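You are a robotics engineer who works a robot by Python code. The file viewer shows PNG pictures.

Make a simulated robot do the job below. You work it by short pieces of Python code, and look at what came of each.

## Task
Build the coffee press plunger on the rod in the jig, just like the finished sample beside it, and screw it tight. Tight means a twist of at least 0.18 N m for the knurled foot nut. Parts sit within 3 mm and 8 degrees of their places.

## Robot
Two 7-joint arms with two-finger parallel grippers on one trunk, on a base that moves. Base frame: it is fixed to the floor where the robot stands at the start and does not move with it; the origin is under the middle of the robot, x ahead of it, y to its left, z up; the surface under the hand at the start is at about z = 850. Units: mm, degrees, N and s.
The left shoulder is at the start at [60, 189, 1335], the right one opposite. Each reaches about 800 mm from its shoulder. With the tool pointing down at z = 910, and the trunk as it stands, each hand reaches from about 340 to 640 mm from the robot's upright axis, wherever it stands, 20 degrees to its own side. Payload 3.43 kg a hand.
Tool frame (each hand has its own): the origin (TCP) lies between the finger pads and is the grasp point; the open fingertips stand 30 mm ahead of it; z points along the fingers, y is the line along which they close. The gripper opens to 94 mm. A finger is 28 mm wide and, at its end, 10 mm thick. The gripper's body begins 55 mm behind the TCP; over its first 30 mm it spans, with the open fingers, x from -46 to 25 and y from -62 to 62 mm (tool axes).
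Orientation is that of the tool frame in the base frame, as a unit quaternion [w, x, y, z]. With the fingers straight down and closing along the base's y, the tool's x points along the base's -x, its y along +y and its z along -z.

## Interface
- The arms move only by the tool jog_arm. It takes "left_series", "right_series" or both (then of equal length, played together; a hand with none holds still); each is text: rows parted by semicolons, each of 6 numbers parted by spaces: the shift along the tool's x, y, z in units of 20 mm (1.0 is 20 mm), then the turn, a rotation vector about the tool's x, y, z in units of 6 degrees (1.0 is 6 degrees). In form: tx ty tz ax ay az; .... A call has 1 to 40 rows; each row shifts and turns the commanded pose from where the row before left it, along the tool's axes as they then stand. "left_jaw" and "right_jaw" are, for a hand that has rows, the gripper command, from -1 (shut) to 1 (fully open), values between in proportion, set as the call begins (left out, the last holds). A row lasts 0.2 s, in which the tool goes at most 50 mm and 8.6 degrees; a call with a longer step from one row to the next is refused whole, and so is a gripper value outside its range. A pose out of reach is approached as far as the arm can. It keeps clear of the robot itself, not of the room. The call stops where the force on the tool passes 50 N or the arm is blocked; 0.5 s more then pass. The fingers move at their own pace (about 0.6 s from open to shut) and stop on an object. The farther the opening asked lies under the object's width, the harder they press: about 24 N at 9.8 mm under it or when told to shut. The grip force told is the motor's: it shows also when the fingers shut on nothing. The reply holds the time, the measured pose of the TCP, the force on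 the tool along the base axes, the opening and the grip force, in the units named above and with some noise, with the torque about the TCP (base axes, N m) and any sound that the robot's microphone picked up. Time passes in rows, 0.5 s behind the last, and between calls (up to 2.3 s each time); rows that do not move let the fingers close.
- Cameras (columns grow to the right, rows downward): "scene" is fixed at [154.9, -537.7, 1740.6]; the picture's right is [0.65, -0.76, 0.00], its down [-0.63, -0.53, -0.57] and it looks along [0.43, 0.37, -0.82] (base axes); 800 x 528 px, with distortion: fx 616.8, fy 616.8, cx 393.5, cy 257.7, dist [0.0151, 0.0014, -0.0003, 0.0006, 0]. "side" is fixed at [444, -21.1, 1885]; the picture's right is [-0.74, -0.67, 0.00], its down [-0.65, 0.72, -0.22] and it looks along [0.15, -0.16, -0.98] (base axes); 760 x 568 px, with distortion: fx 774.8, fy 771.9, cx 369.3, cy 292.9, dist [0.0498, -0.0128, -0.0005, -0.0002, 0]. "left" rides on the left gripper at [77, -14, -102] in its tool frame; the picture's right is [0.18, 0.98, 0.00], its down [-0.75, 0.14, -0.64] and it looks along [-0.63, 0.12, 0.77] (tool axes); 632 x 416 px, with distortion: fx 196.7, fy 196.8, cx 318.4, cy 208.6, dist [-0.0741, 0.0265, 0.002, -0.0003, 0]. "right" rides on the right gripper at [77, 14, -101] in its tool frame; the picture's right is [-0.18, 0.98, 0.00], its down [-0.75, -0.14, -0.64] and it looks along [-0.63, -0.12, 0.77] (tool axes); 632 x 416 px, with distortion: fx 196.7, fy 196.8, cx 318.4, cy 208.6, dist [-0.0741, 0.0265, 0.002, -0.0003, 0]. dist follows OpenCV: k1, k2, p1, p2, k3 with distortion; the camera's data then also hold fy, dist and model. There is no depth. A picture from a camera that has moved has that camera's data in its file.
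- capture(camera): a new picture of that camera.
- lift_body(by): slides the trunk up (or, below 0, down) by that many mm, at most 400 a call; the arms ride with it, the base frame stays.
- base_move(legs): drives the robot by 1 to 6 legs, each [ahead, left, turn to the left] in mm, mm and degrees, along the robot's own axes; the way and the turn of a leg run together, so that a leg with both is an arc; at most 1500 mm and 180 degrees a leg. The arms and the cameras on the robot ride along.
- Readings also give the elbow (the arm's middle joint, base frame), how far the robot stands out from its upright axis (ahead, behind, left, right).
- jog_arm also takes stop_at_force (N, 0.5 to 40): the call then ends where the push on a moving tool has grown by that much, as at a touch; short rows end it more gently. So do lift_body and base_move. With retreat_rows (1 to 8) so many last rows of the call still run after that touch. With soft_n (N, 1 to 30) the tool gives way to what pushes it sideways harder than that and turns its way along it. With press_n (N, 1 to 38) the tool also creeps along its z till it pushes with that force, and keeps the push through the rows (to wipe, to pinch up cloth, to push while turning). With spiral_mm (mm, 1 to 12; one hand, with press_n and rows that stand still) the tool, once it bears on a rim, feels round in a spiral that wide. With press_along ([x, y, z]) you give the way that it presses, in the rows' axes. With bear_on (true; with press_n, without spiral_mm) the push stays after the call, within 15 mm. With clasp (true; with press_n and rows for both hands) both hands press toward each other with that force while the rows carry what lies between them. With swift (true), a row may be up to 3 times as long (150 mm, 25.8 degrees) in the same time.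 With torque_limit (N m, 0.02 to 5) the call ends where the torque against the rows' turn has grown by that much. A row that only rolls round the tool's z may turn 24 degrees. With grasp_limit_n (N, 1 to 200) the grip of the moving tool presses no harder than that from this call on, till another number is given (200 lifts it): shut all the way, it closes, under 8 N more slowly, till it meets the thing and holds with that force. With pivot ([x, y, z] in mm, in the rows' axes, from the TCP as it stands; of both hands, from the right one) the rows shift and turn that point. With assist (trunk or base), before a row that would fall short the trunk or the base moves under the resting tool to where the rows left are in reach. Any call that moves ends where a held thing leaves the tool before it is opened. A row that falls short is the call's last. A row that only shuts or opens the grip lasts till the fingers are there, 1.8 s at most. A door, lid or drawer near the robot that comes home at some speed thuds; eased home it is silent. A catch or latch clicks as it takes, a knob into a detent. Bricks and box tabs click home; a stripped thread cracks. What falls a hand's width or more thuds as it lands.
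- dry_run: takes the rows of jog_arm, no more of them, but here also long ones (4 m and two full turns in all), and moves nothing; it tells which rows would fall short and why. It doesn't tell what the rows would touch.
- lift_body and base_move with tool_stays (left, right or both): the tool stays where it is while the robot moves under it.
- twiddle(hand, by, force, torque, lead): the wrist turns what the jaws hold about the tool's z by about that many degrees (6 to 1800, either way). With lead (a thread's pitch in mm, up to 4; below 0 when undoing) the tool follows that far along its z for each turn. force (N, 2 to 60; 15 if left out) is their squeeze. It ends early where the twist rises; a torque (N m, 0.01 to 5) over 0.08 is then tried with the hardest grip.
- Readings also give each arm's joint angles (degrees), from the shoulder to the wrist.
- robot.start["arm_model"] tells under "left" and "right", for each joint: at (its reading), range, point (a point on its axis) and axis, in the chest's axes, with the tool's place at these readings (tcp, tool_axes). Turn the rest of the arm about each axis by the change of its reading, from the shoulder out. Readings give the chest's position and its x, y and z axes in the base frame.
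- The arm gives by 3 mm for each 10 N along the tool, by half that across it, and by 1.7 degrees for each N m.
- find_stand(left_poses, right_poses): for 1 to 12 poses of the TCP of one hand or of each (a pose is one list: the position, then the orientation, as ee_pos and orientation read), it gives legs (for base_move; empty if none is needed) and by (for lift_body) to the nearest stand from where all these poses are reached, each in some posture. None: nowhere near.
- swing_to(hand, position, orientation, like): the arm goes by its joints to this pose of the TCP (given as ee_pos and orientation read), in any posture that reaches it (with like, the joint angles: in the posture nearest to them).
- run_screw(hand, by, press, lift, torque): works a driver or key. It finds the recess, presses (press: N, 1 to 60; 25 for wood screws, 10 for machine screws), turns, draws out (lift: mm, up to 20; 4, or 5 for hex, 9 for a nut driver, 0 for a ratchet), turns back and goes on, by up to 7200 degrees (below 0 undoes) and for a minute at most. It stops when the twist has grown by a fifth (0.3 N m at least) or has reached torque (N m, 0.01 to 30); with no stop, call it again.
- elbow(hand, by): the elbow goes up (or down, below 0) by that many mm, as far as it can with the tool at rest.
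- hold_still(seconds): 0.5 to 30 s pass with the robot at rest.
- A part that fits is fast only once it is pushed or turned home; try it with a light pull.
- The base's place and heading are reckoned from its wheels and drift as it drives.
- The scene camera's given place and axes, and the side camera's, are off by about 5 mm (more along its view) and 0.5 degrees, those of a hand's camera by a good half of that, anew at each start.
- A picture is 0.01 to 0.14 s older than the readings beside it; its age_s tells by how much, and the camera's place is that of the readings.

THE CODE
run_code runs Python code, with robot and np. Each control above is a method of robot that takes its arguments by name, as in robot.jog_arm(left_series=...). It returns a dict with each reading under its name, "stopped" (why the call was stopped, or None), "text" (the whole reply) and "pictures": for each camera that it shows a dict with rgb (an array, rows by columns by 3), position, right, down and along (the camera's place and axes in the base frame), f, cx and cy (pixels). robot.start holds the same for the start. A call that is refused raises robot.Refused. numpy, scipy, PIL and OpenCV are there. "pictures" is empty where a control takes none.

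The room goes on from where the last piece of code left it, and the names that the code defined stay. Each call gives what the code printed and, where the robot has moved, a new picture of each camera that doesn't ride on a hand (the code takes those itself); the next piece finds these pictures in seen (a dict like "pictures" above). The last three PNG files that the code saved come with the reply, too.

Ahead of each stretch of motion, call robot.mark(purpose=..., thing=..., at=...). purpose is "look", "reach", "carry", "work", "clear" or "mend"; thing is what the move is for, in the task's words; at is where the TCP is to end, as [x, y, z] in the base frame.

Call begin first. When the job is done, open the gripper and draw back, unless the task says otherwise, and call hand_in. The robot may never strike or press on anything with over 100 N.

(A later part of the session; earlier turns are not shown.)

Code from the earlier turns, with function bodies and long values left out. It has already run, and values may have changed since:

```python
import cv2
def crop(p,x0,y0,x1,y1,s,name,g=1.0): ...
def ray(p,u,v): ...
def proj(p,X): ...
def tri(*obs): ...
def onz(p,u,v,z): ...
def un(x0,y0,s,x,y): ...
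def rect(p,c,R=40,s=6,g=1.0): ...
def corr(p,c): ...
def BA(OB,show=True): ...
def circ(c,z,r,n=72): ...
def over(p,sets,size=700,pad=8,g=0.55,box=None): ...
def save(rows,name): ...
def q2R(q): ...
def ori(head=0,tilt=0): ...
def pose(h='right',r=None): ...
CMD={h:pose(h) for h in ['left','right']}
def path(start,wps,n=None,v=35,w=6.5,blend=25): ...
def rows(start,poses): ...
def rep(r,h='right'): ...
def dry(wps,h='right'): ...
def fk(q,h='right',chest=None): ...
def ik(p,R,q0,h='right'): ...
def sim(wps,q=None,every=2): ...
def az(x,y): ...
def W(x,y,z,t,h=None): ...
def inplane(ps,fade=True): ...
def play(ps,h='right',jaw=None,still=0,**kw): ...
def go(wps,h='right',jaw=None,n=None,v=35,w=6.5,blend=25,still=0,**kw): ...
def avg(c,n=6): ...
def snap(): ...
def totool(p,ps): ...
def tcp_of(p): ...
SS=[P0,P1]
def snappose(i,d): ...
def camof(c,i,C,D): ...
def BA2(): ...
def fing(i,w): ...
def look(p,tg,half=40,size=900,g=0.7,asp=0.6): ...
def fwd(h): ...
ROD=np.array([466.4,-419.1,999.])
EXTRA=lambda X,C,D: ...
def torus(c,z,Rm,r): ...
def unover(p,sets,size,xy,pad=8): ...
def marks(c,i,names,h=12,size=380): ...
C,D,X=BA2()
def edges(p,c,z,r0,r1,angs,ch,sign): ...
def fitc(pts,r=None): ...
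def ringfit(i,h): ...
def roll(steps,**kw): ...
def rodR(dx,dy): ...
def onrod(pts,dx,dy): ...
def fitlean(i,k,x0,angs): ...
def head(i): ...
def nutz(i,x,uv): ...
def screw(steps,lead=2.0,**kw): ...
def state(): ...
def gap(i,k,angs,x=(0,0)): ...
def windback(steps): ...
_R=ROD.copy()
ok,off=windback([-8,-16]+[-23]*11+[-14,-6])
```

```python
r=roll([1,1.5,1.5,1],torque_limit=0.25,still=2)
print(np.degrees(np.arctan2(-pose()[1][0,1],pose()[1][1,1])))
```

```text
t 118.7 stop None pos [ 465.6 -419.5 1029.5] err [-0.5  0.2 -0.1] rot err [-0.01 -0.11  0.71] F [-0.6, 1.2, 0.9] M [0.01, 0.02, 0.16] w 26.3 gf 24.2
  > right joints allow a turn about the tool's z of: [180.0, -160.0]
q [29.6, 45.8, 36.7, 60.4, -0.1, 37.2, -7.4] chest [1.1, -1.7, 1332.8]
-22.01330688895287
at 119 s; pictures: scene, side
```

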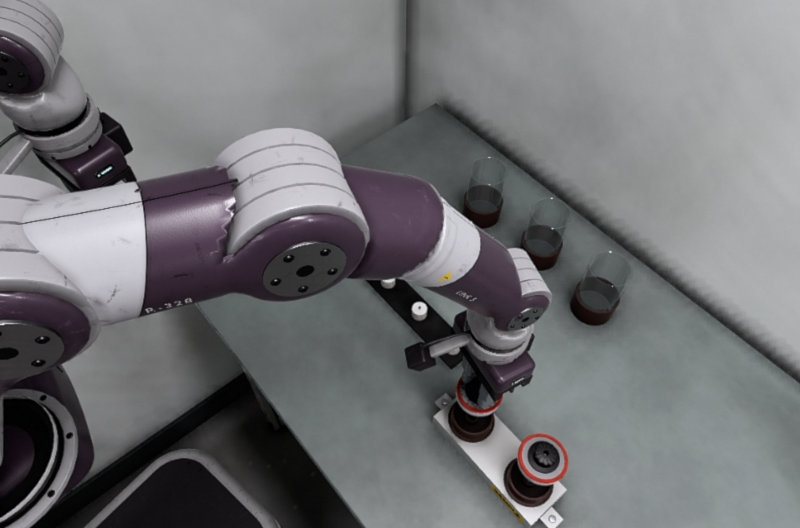

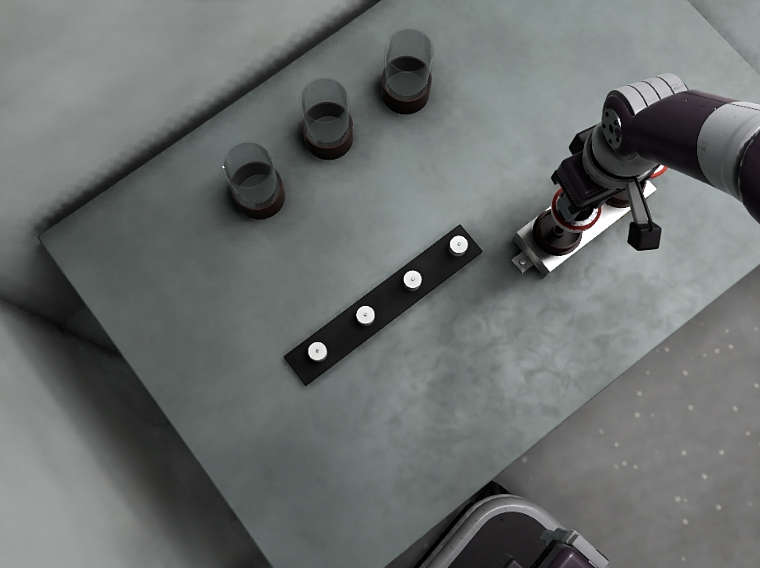

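```python
r=roll([1,1.5,1.5,1.5,1.5,1.5,1.5,1.5,1],torque_limit=0.15,still=3)
print(np.degrees(np.arctan2(-pose()[1][0,1],pose()[1][1,1])))
xr=state()
```

```text
t 122.0 stop None pos [ 466.2 -419.8 1029.9] err [ 0.1 -0.1  0.3] rot err [0.1  0.21 0.56] F [-0.2, 0.2, 0.8] M [0.03, 0.02, 0.19] w 26.2 gf 24.0
  > right joints allow a turn about the tool's z of: [160.0, -170.0]
q [29.5, 46.0, 36.5, 60.4, -0.3, 37.5, 5.5] chest [1.2, -1.8, 1332.8]
-34.659696463378815
29 [ 467.03274639 -419.37861994 1029.40340545] -34.634225491295865
(array([ 0.26741745, -0.7835533 ]), 43) (array([ 1.06591122, -0.2208062 ]), 50) (array([ 0.38628239, -0.73180128]), 52)
at 122 s; pictures: scene, side, a.png, b.png
```

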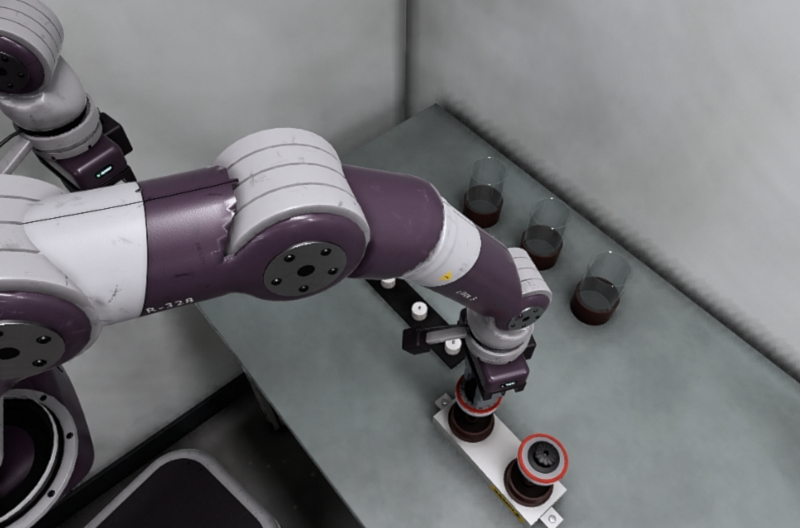

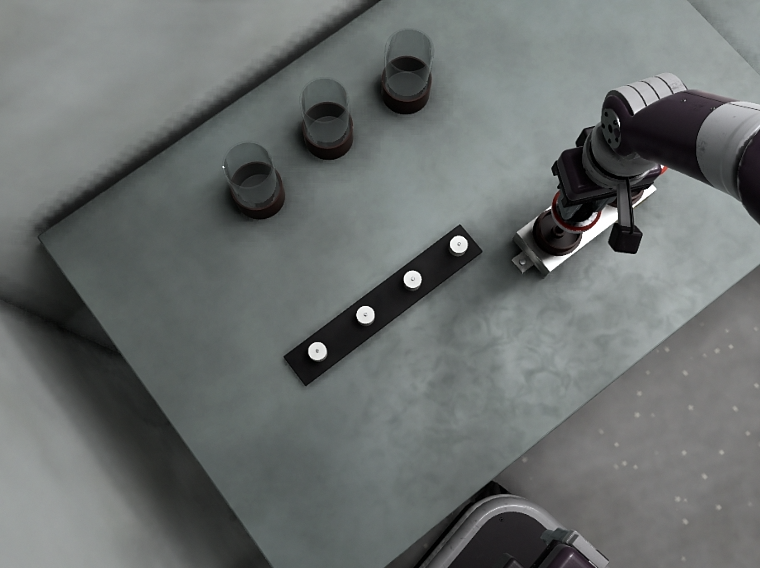

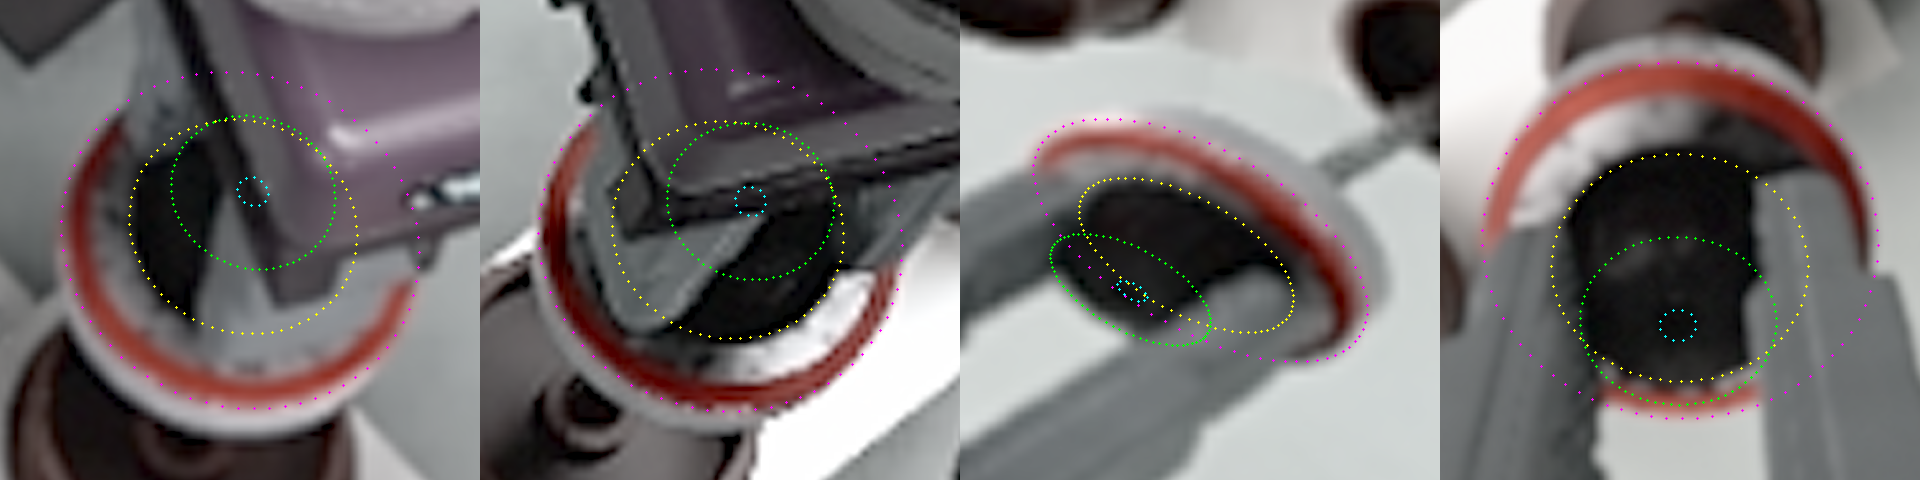

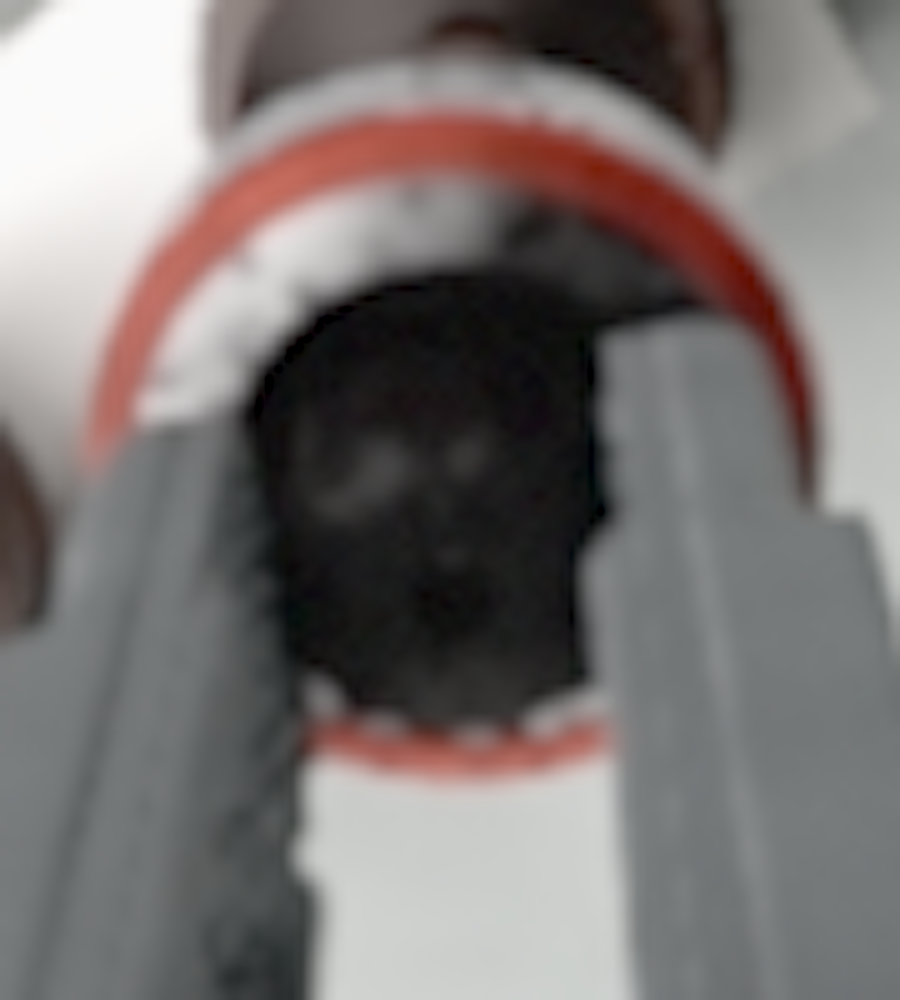

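```python
r=roll([1.5]+[2.5]*9+[1.5],torque_limit=0.14,still=3)
print(np.degrees(np.arctan2(-pose()[1][0,1],pose()[1][1,1])))
xr=state()
ims=[]
for i in (27,28,29,30):
    im=cv2.resize(SS[i]['right']['f32'][150:205,292:340],None,fx=10,fy=10,interpolation=cv2.INTER_CUBIC);ims.append((255*(np.clip(im*2.5,0,255)/255)**.5).astype(np.uint8))
save([ims],'c.png')
```

```text
t 124.7 stop stopped in row 11 (right hand): the torque grew by the amount asked; the commanded pose is now the measured one pos [ 467.2 -420.3 1030.4] err [ 1.1 -0.6  0.8] rot err [-0.09  0.34  3.23] F [-0.2, -0.1, 1.2] M [-0.01, 0.03, -0.04] w 24.7 gf 20.1
  > right joints allow a turn about the tool's z of: [140.0, -200.0]
  > stopped in row 11 (right hand): the torque grew by the amount asked; the commanded pose is now the measured one
q [29.4, 46.1, 36.3, 60.4, -0.6, 37.4, 28.6] chest [1.3, -1.9, 1332.9]
-57.48499445427396
30 [ 468.30668219 -418.15481292 1029.26917215] -57.50914800117968
(array([1.31027434, 1.02547656]), 42) (array([1.62473293, 0.16009515]), 55) (array([ 0.80498948, -0.44266132]), 31)
at 125 s; pictures: scene, side, a.png, b.png, c.png
```

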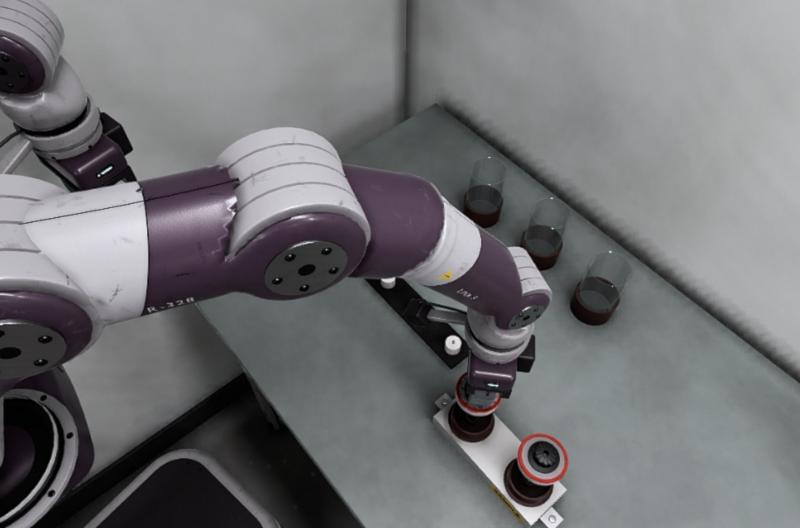

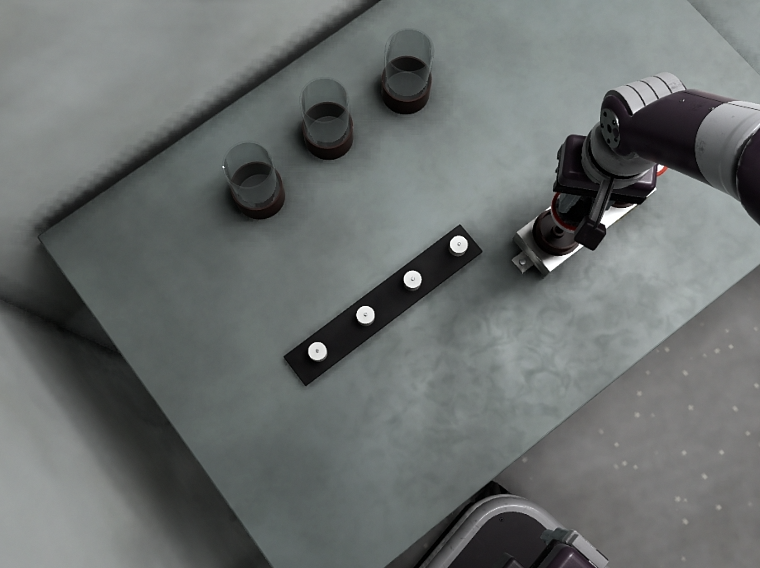

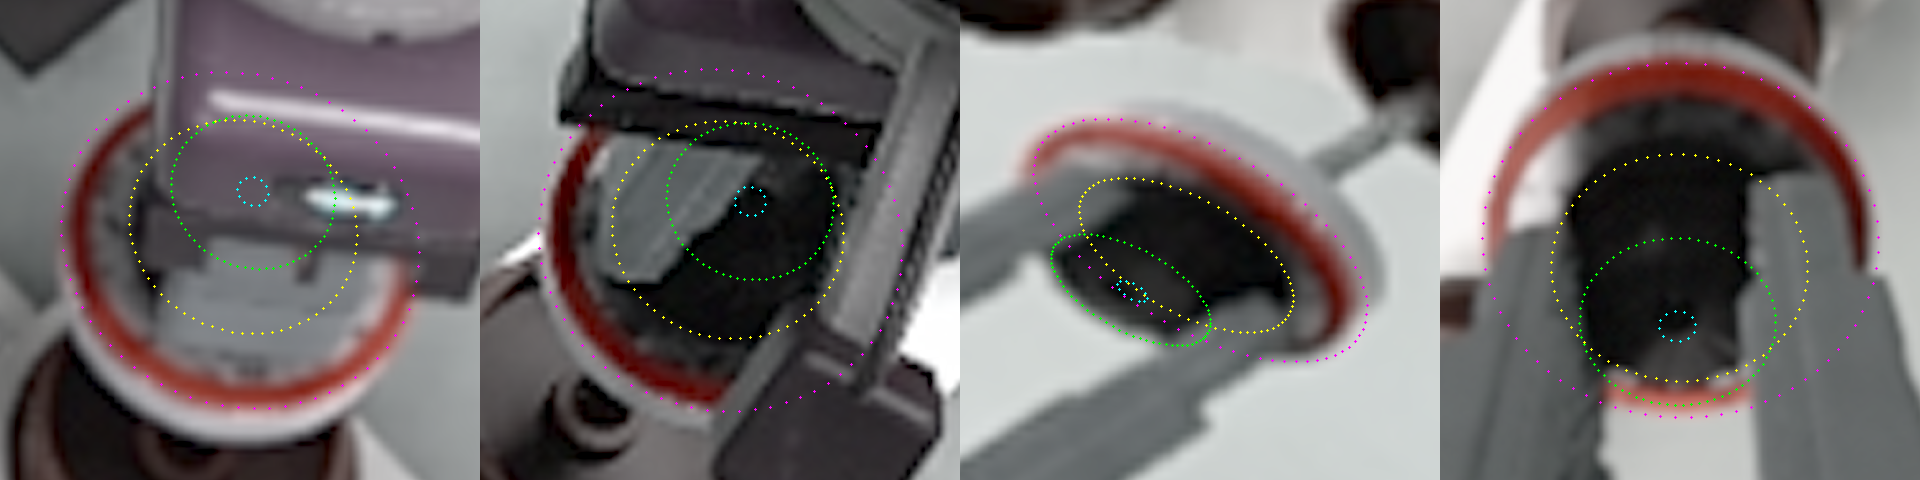

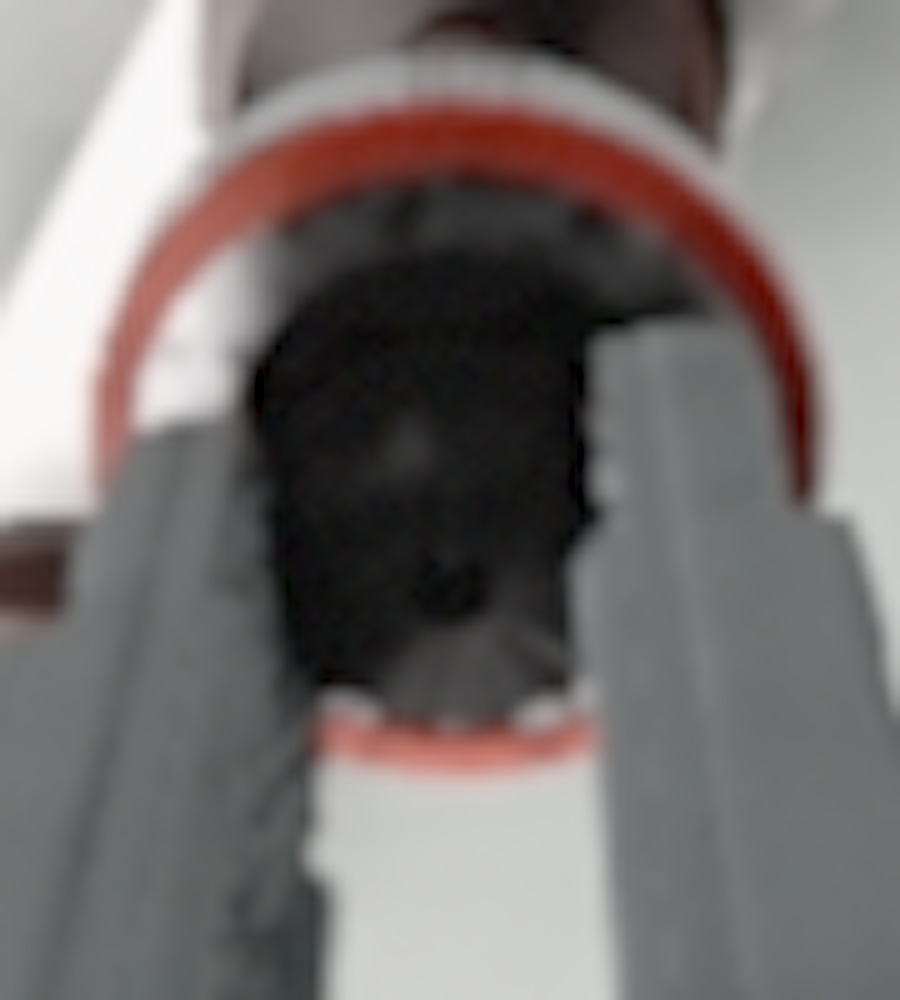

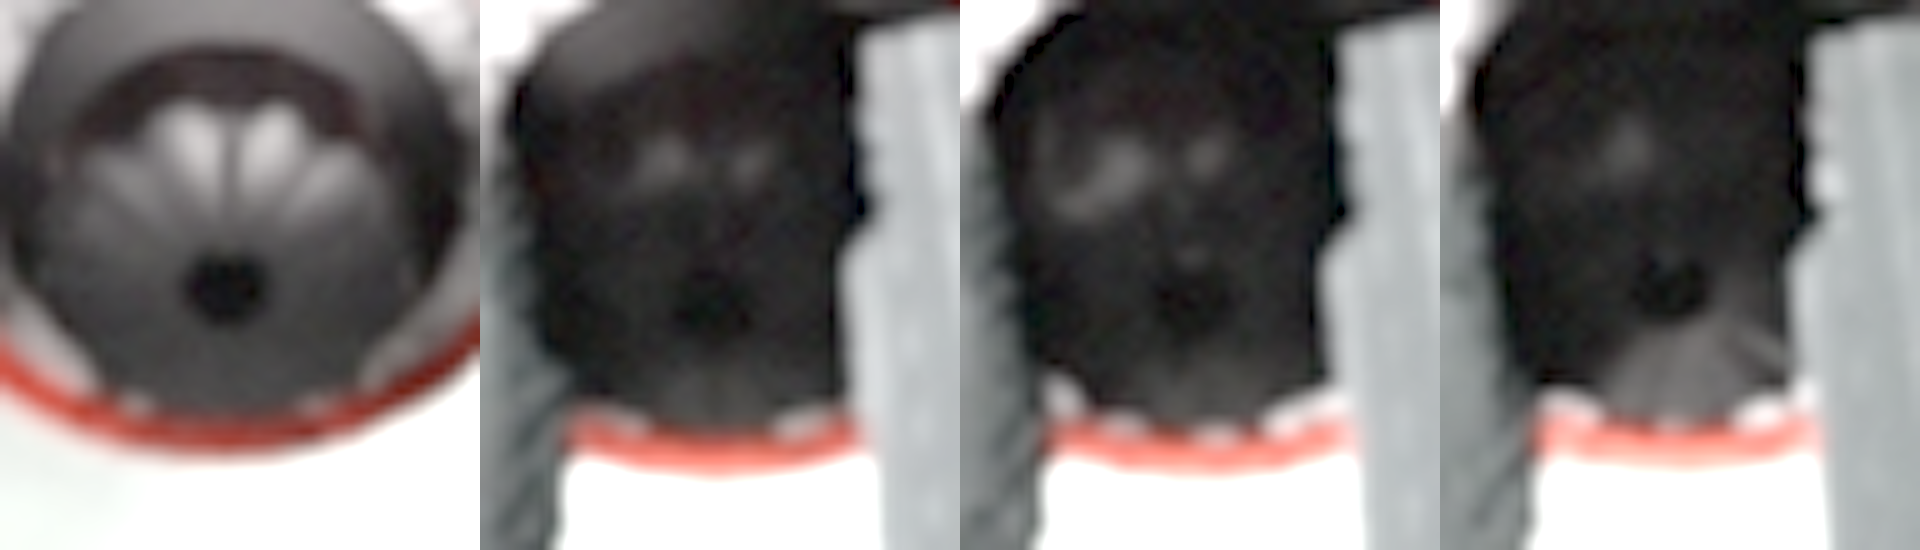

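```python
r=roll([1,1.2,1.2,1,0.6],torque_limit=0.38,still=3)
print(np.degrees(np.arctan2(-pose()[1][0,1],pose()[1][1,1])));print([k for k in r if 'sound' in k or 'heard' in k])
```

```text
t 127.5 stop None pos [ 467.2 -420.4 1030.4] err [ 0.  -0.1  0. ] rot err [-0.09 -0.19  0.48] F [-0.8, -0.1, 1.0] M [-0.03, 0.04, 0.29] w 24.7 gf 20.1
  > right joints allow a turn about the tool's z of: [140.0, -200.0]
q [29.4, 46.1, 36.3, 60.5, -0.7, 37.4, 33.1] chest [1.1, -1.9, 1332.8]
-62.00606526444681
[]
at 128 s; pictures: scene, side
```

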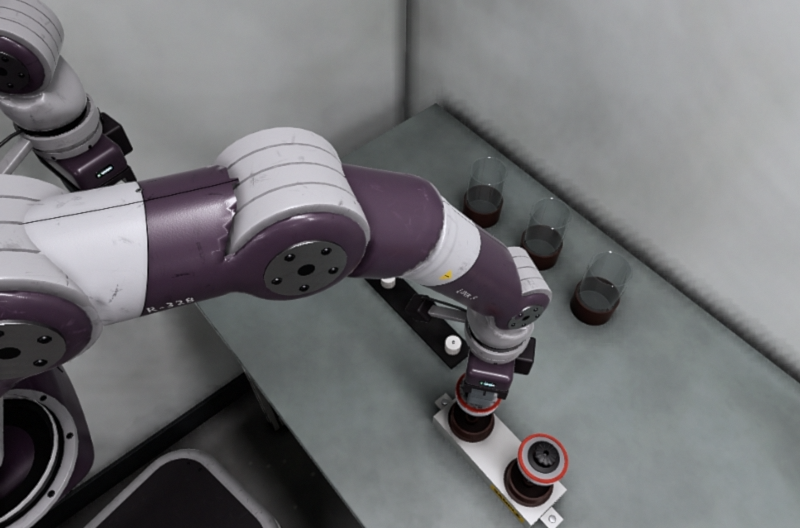

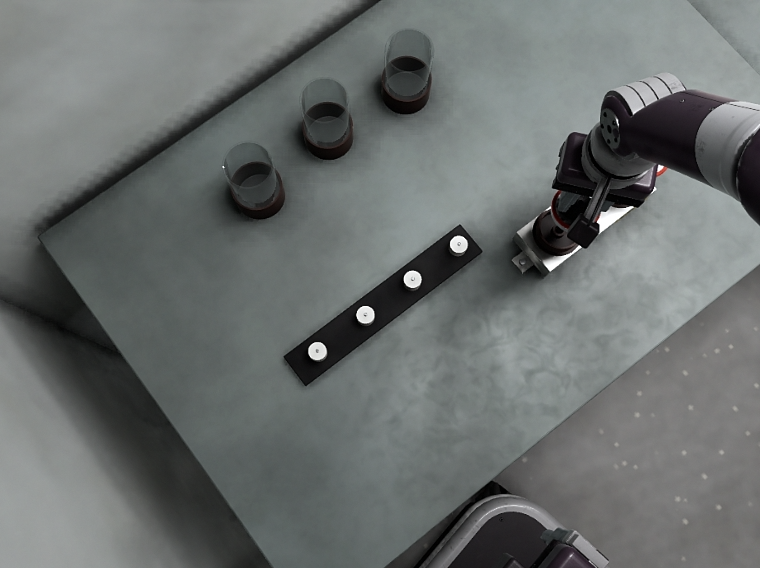

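```python
pc,Rc=CMD['right']
ps=path(CMD['right'],[(pc+[0,0,55],Rc),([370,-350,1135],ori(-35,0))],v=28,blend=20)
d=robot.dry_run(right_series=rows(CMD['right'],ps))['text'];print(d)
if 'every row' in d:
    robot.mark(purpose='clear',thing='knurled foot nut',at=[370,-350,1135])
    play([CMD['right']],jaw=94)
    play(ps)
    Pk=snap();SS.append(Pk);i=len(SS)-1
    print(fitlean(i,'scene',(0,0),np.arange(0,360,4)),fitlean(i,'side',(0,0),np.arange(0,360,4)))
    save([[look(camof(k,i,C,D),c,50,470,.7,1.9) for k in ('right','scene') for c in ([466.4,-419.2,950],[446.8,-528.2,950])]],'a.png')
    crop(Pk['side'],500,110,690,290,6,'b.png',0.7)
    def model(c): return [circ(c,1009.8,13.5),circ(c,1009.8,2.5,12),circ(c,990.7,30),circ(c,979.5,29),circ(c,909,29),circ(c,890,32.5)]
    save([[over(camof(k,i,C,D),model(c),620) for k in ('scene','side','right')] for c in (ROD,X['snut'])],'c.png')
```

```text
every row is in reach
t 128.3 stop None pos [ 467.3 -419.8 1029.3] err [ 0.1  0.5 -1.1] rot err [-0.01  0.16 -0.19] F [0.1, -0.1, 0.1] M [-0.04, -0.01, 0.02] w 93.7 gf 0.2
  > right joints allow a turn about the tool's z of: [140.0, -200.0]
q [29.4, 46.3, 36.2, 60.3, -0.6, 37.6, 33.7] chest [1.4, -2.0, 1332.8]
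t 130.7 stop None pos [ 369.4 -350.2 1132.6] err [-0.6 -0.2 -2.4] rot err [-0.03 -0.47  0.09] F [-0.3, 0.2, 0.0] M [0.0, -0.03, -0.04] w 93.7 gf 0.1
  > right joints allow a turn about the tool's z of: [160.0, -180.0]
q [27.5, 9.1, 46.2, 93.6, 0.2, 30.6, 7.2] chest [1.8, -1.4, 1333.3]
(array([ 0.16553548, -0.30730783]), 90) (array([ 0.01806766, -0.36898583]), 90)
at 131 s; pictures: scene, side, a.png, b.png, c.png
```

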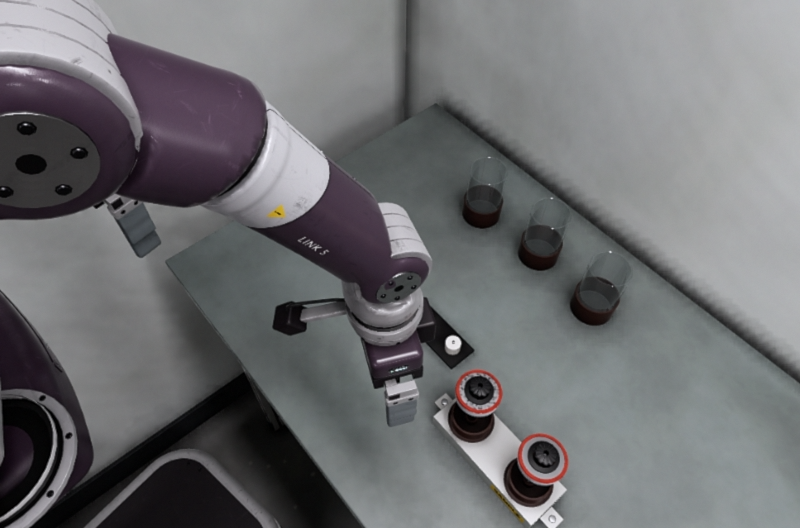

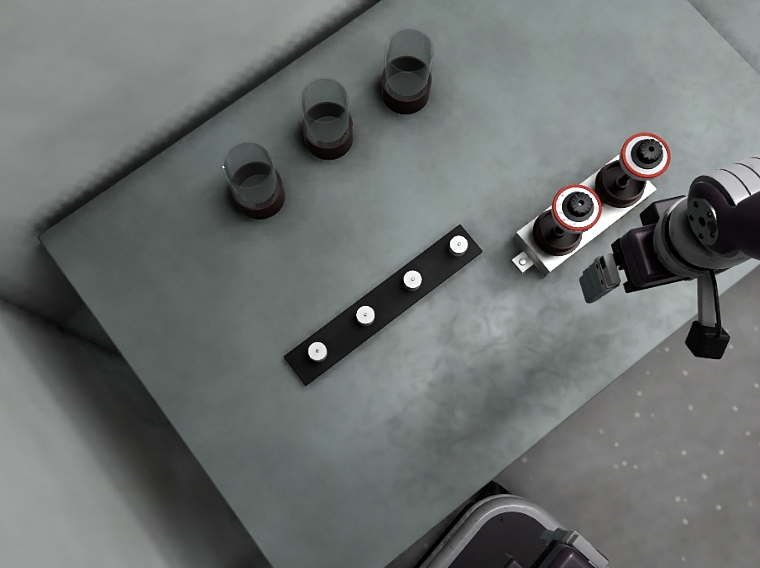

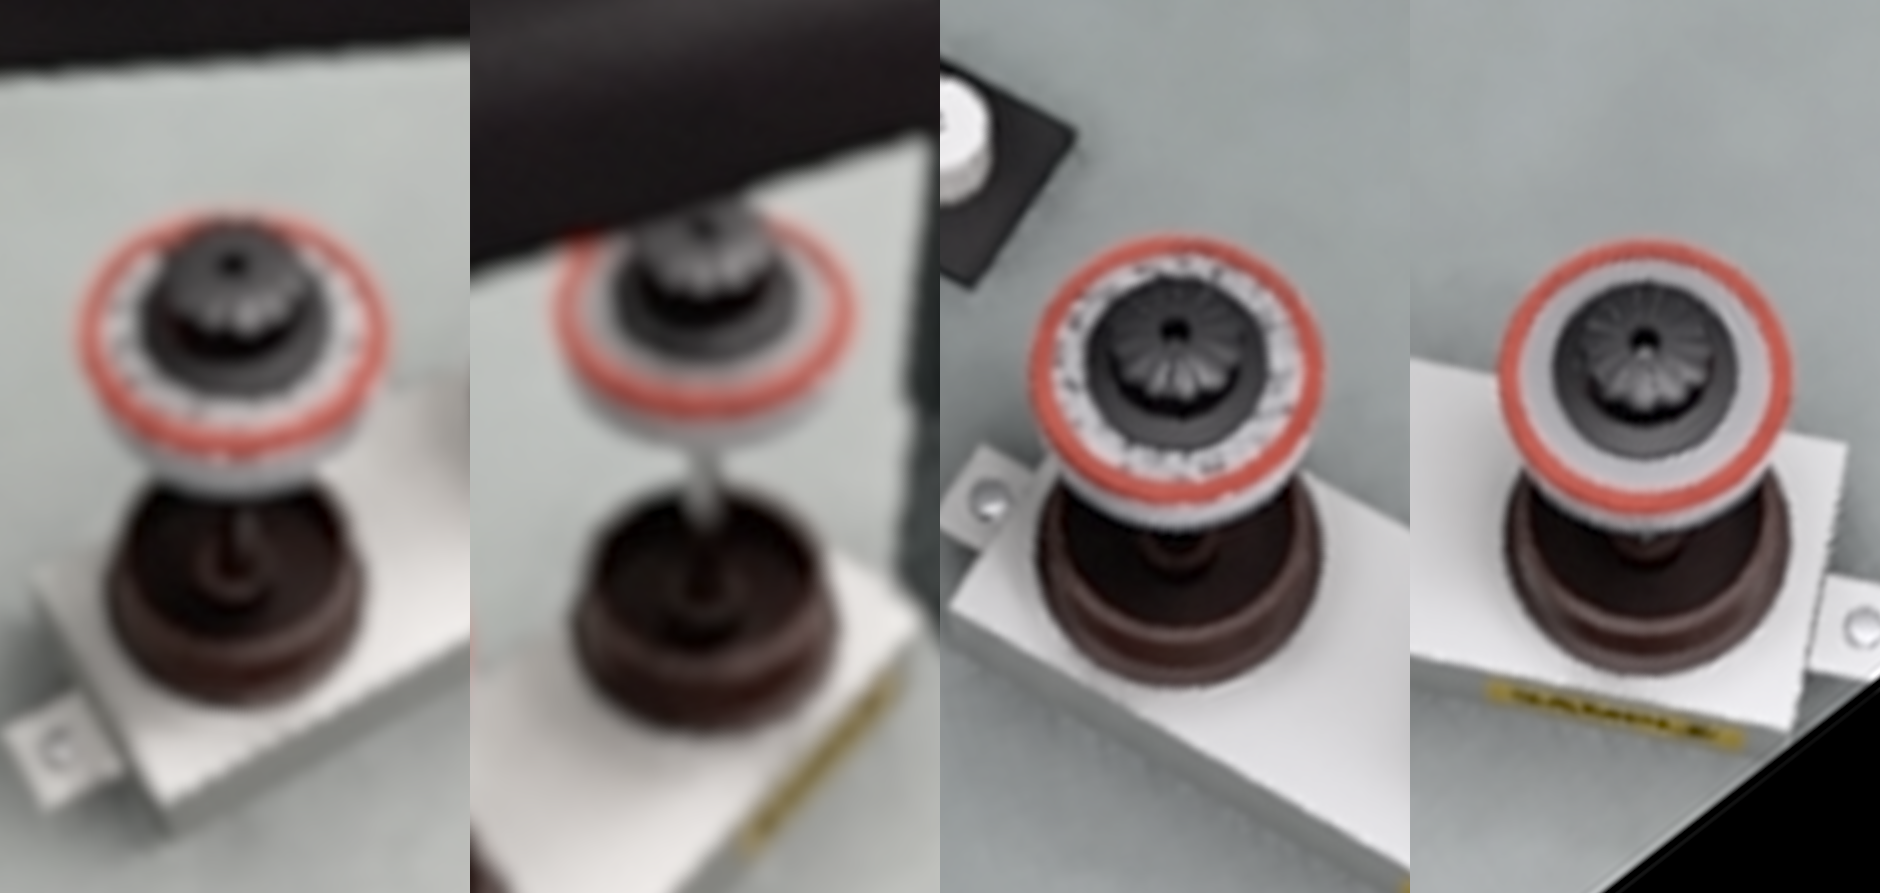

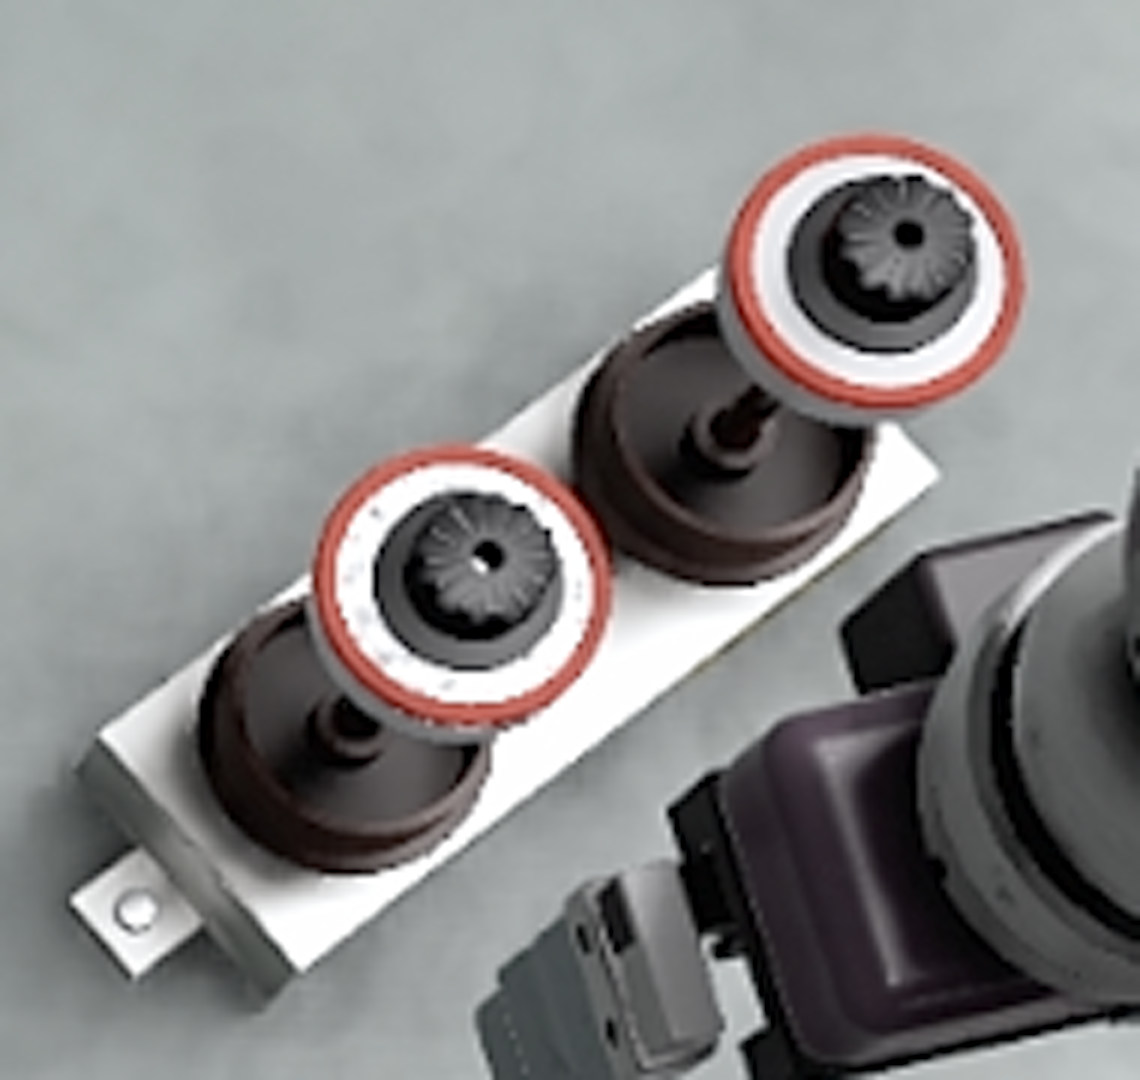

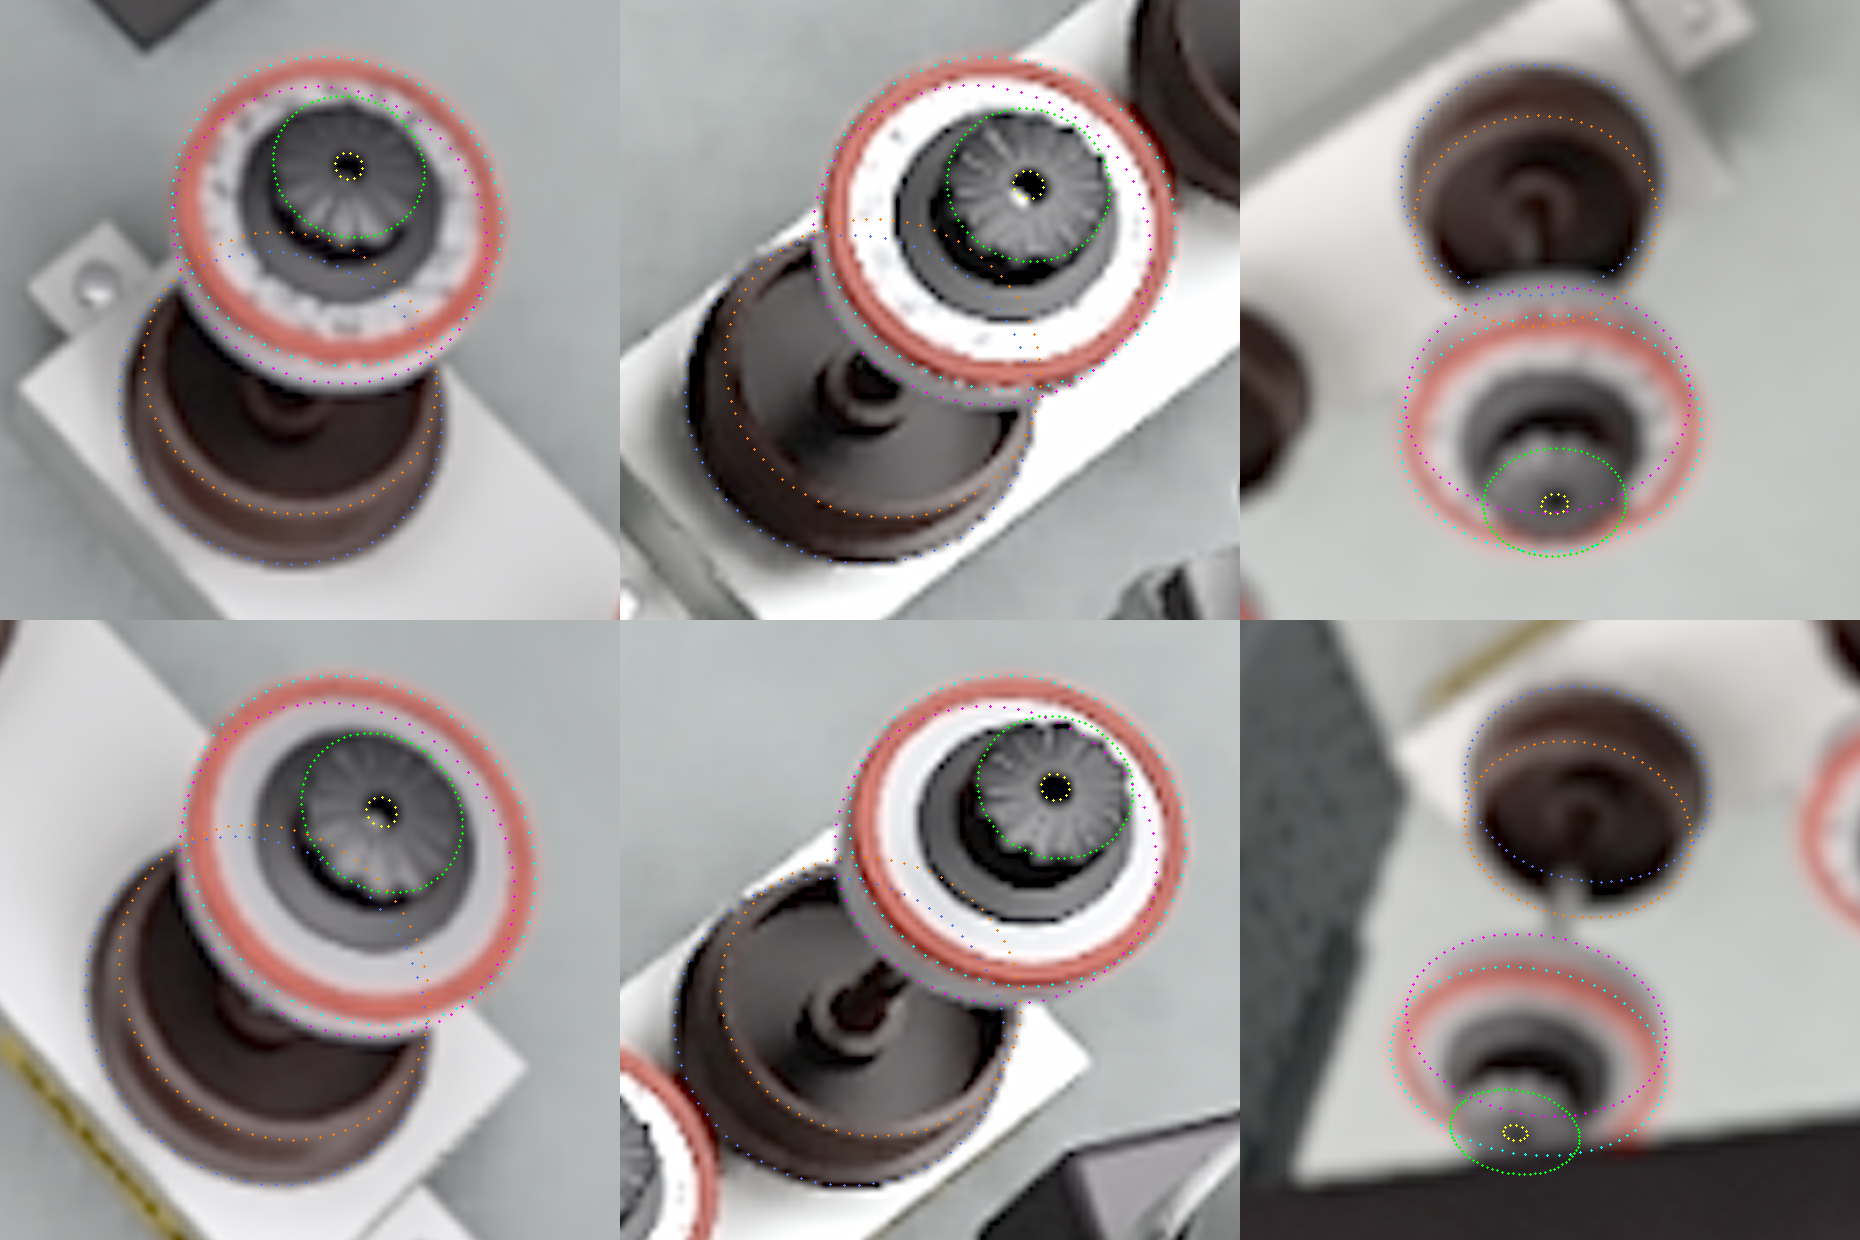

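Request:
hand_in()

```text
Handed in.
```

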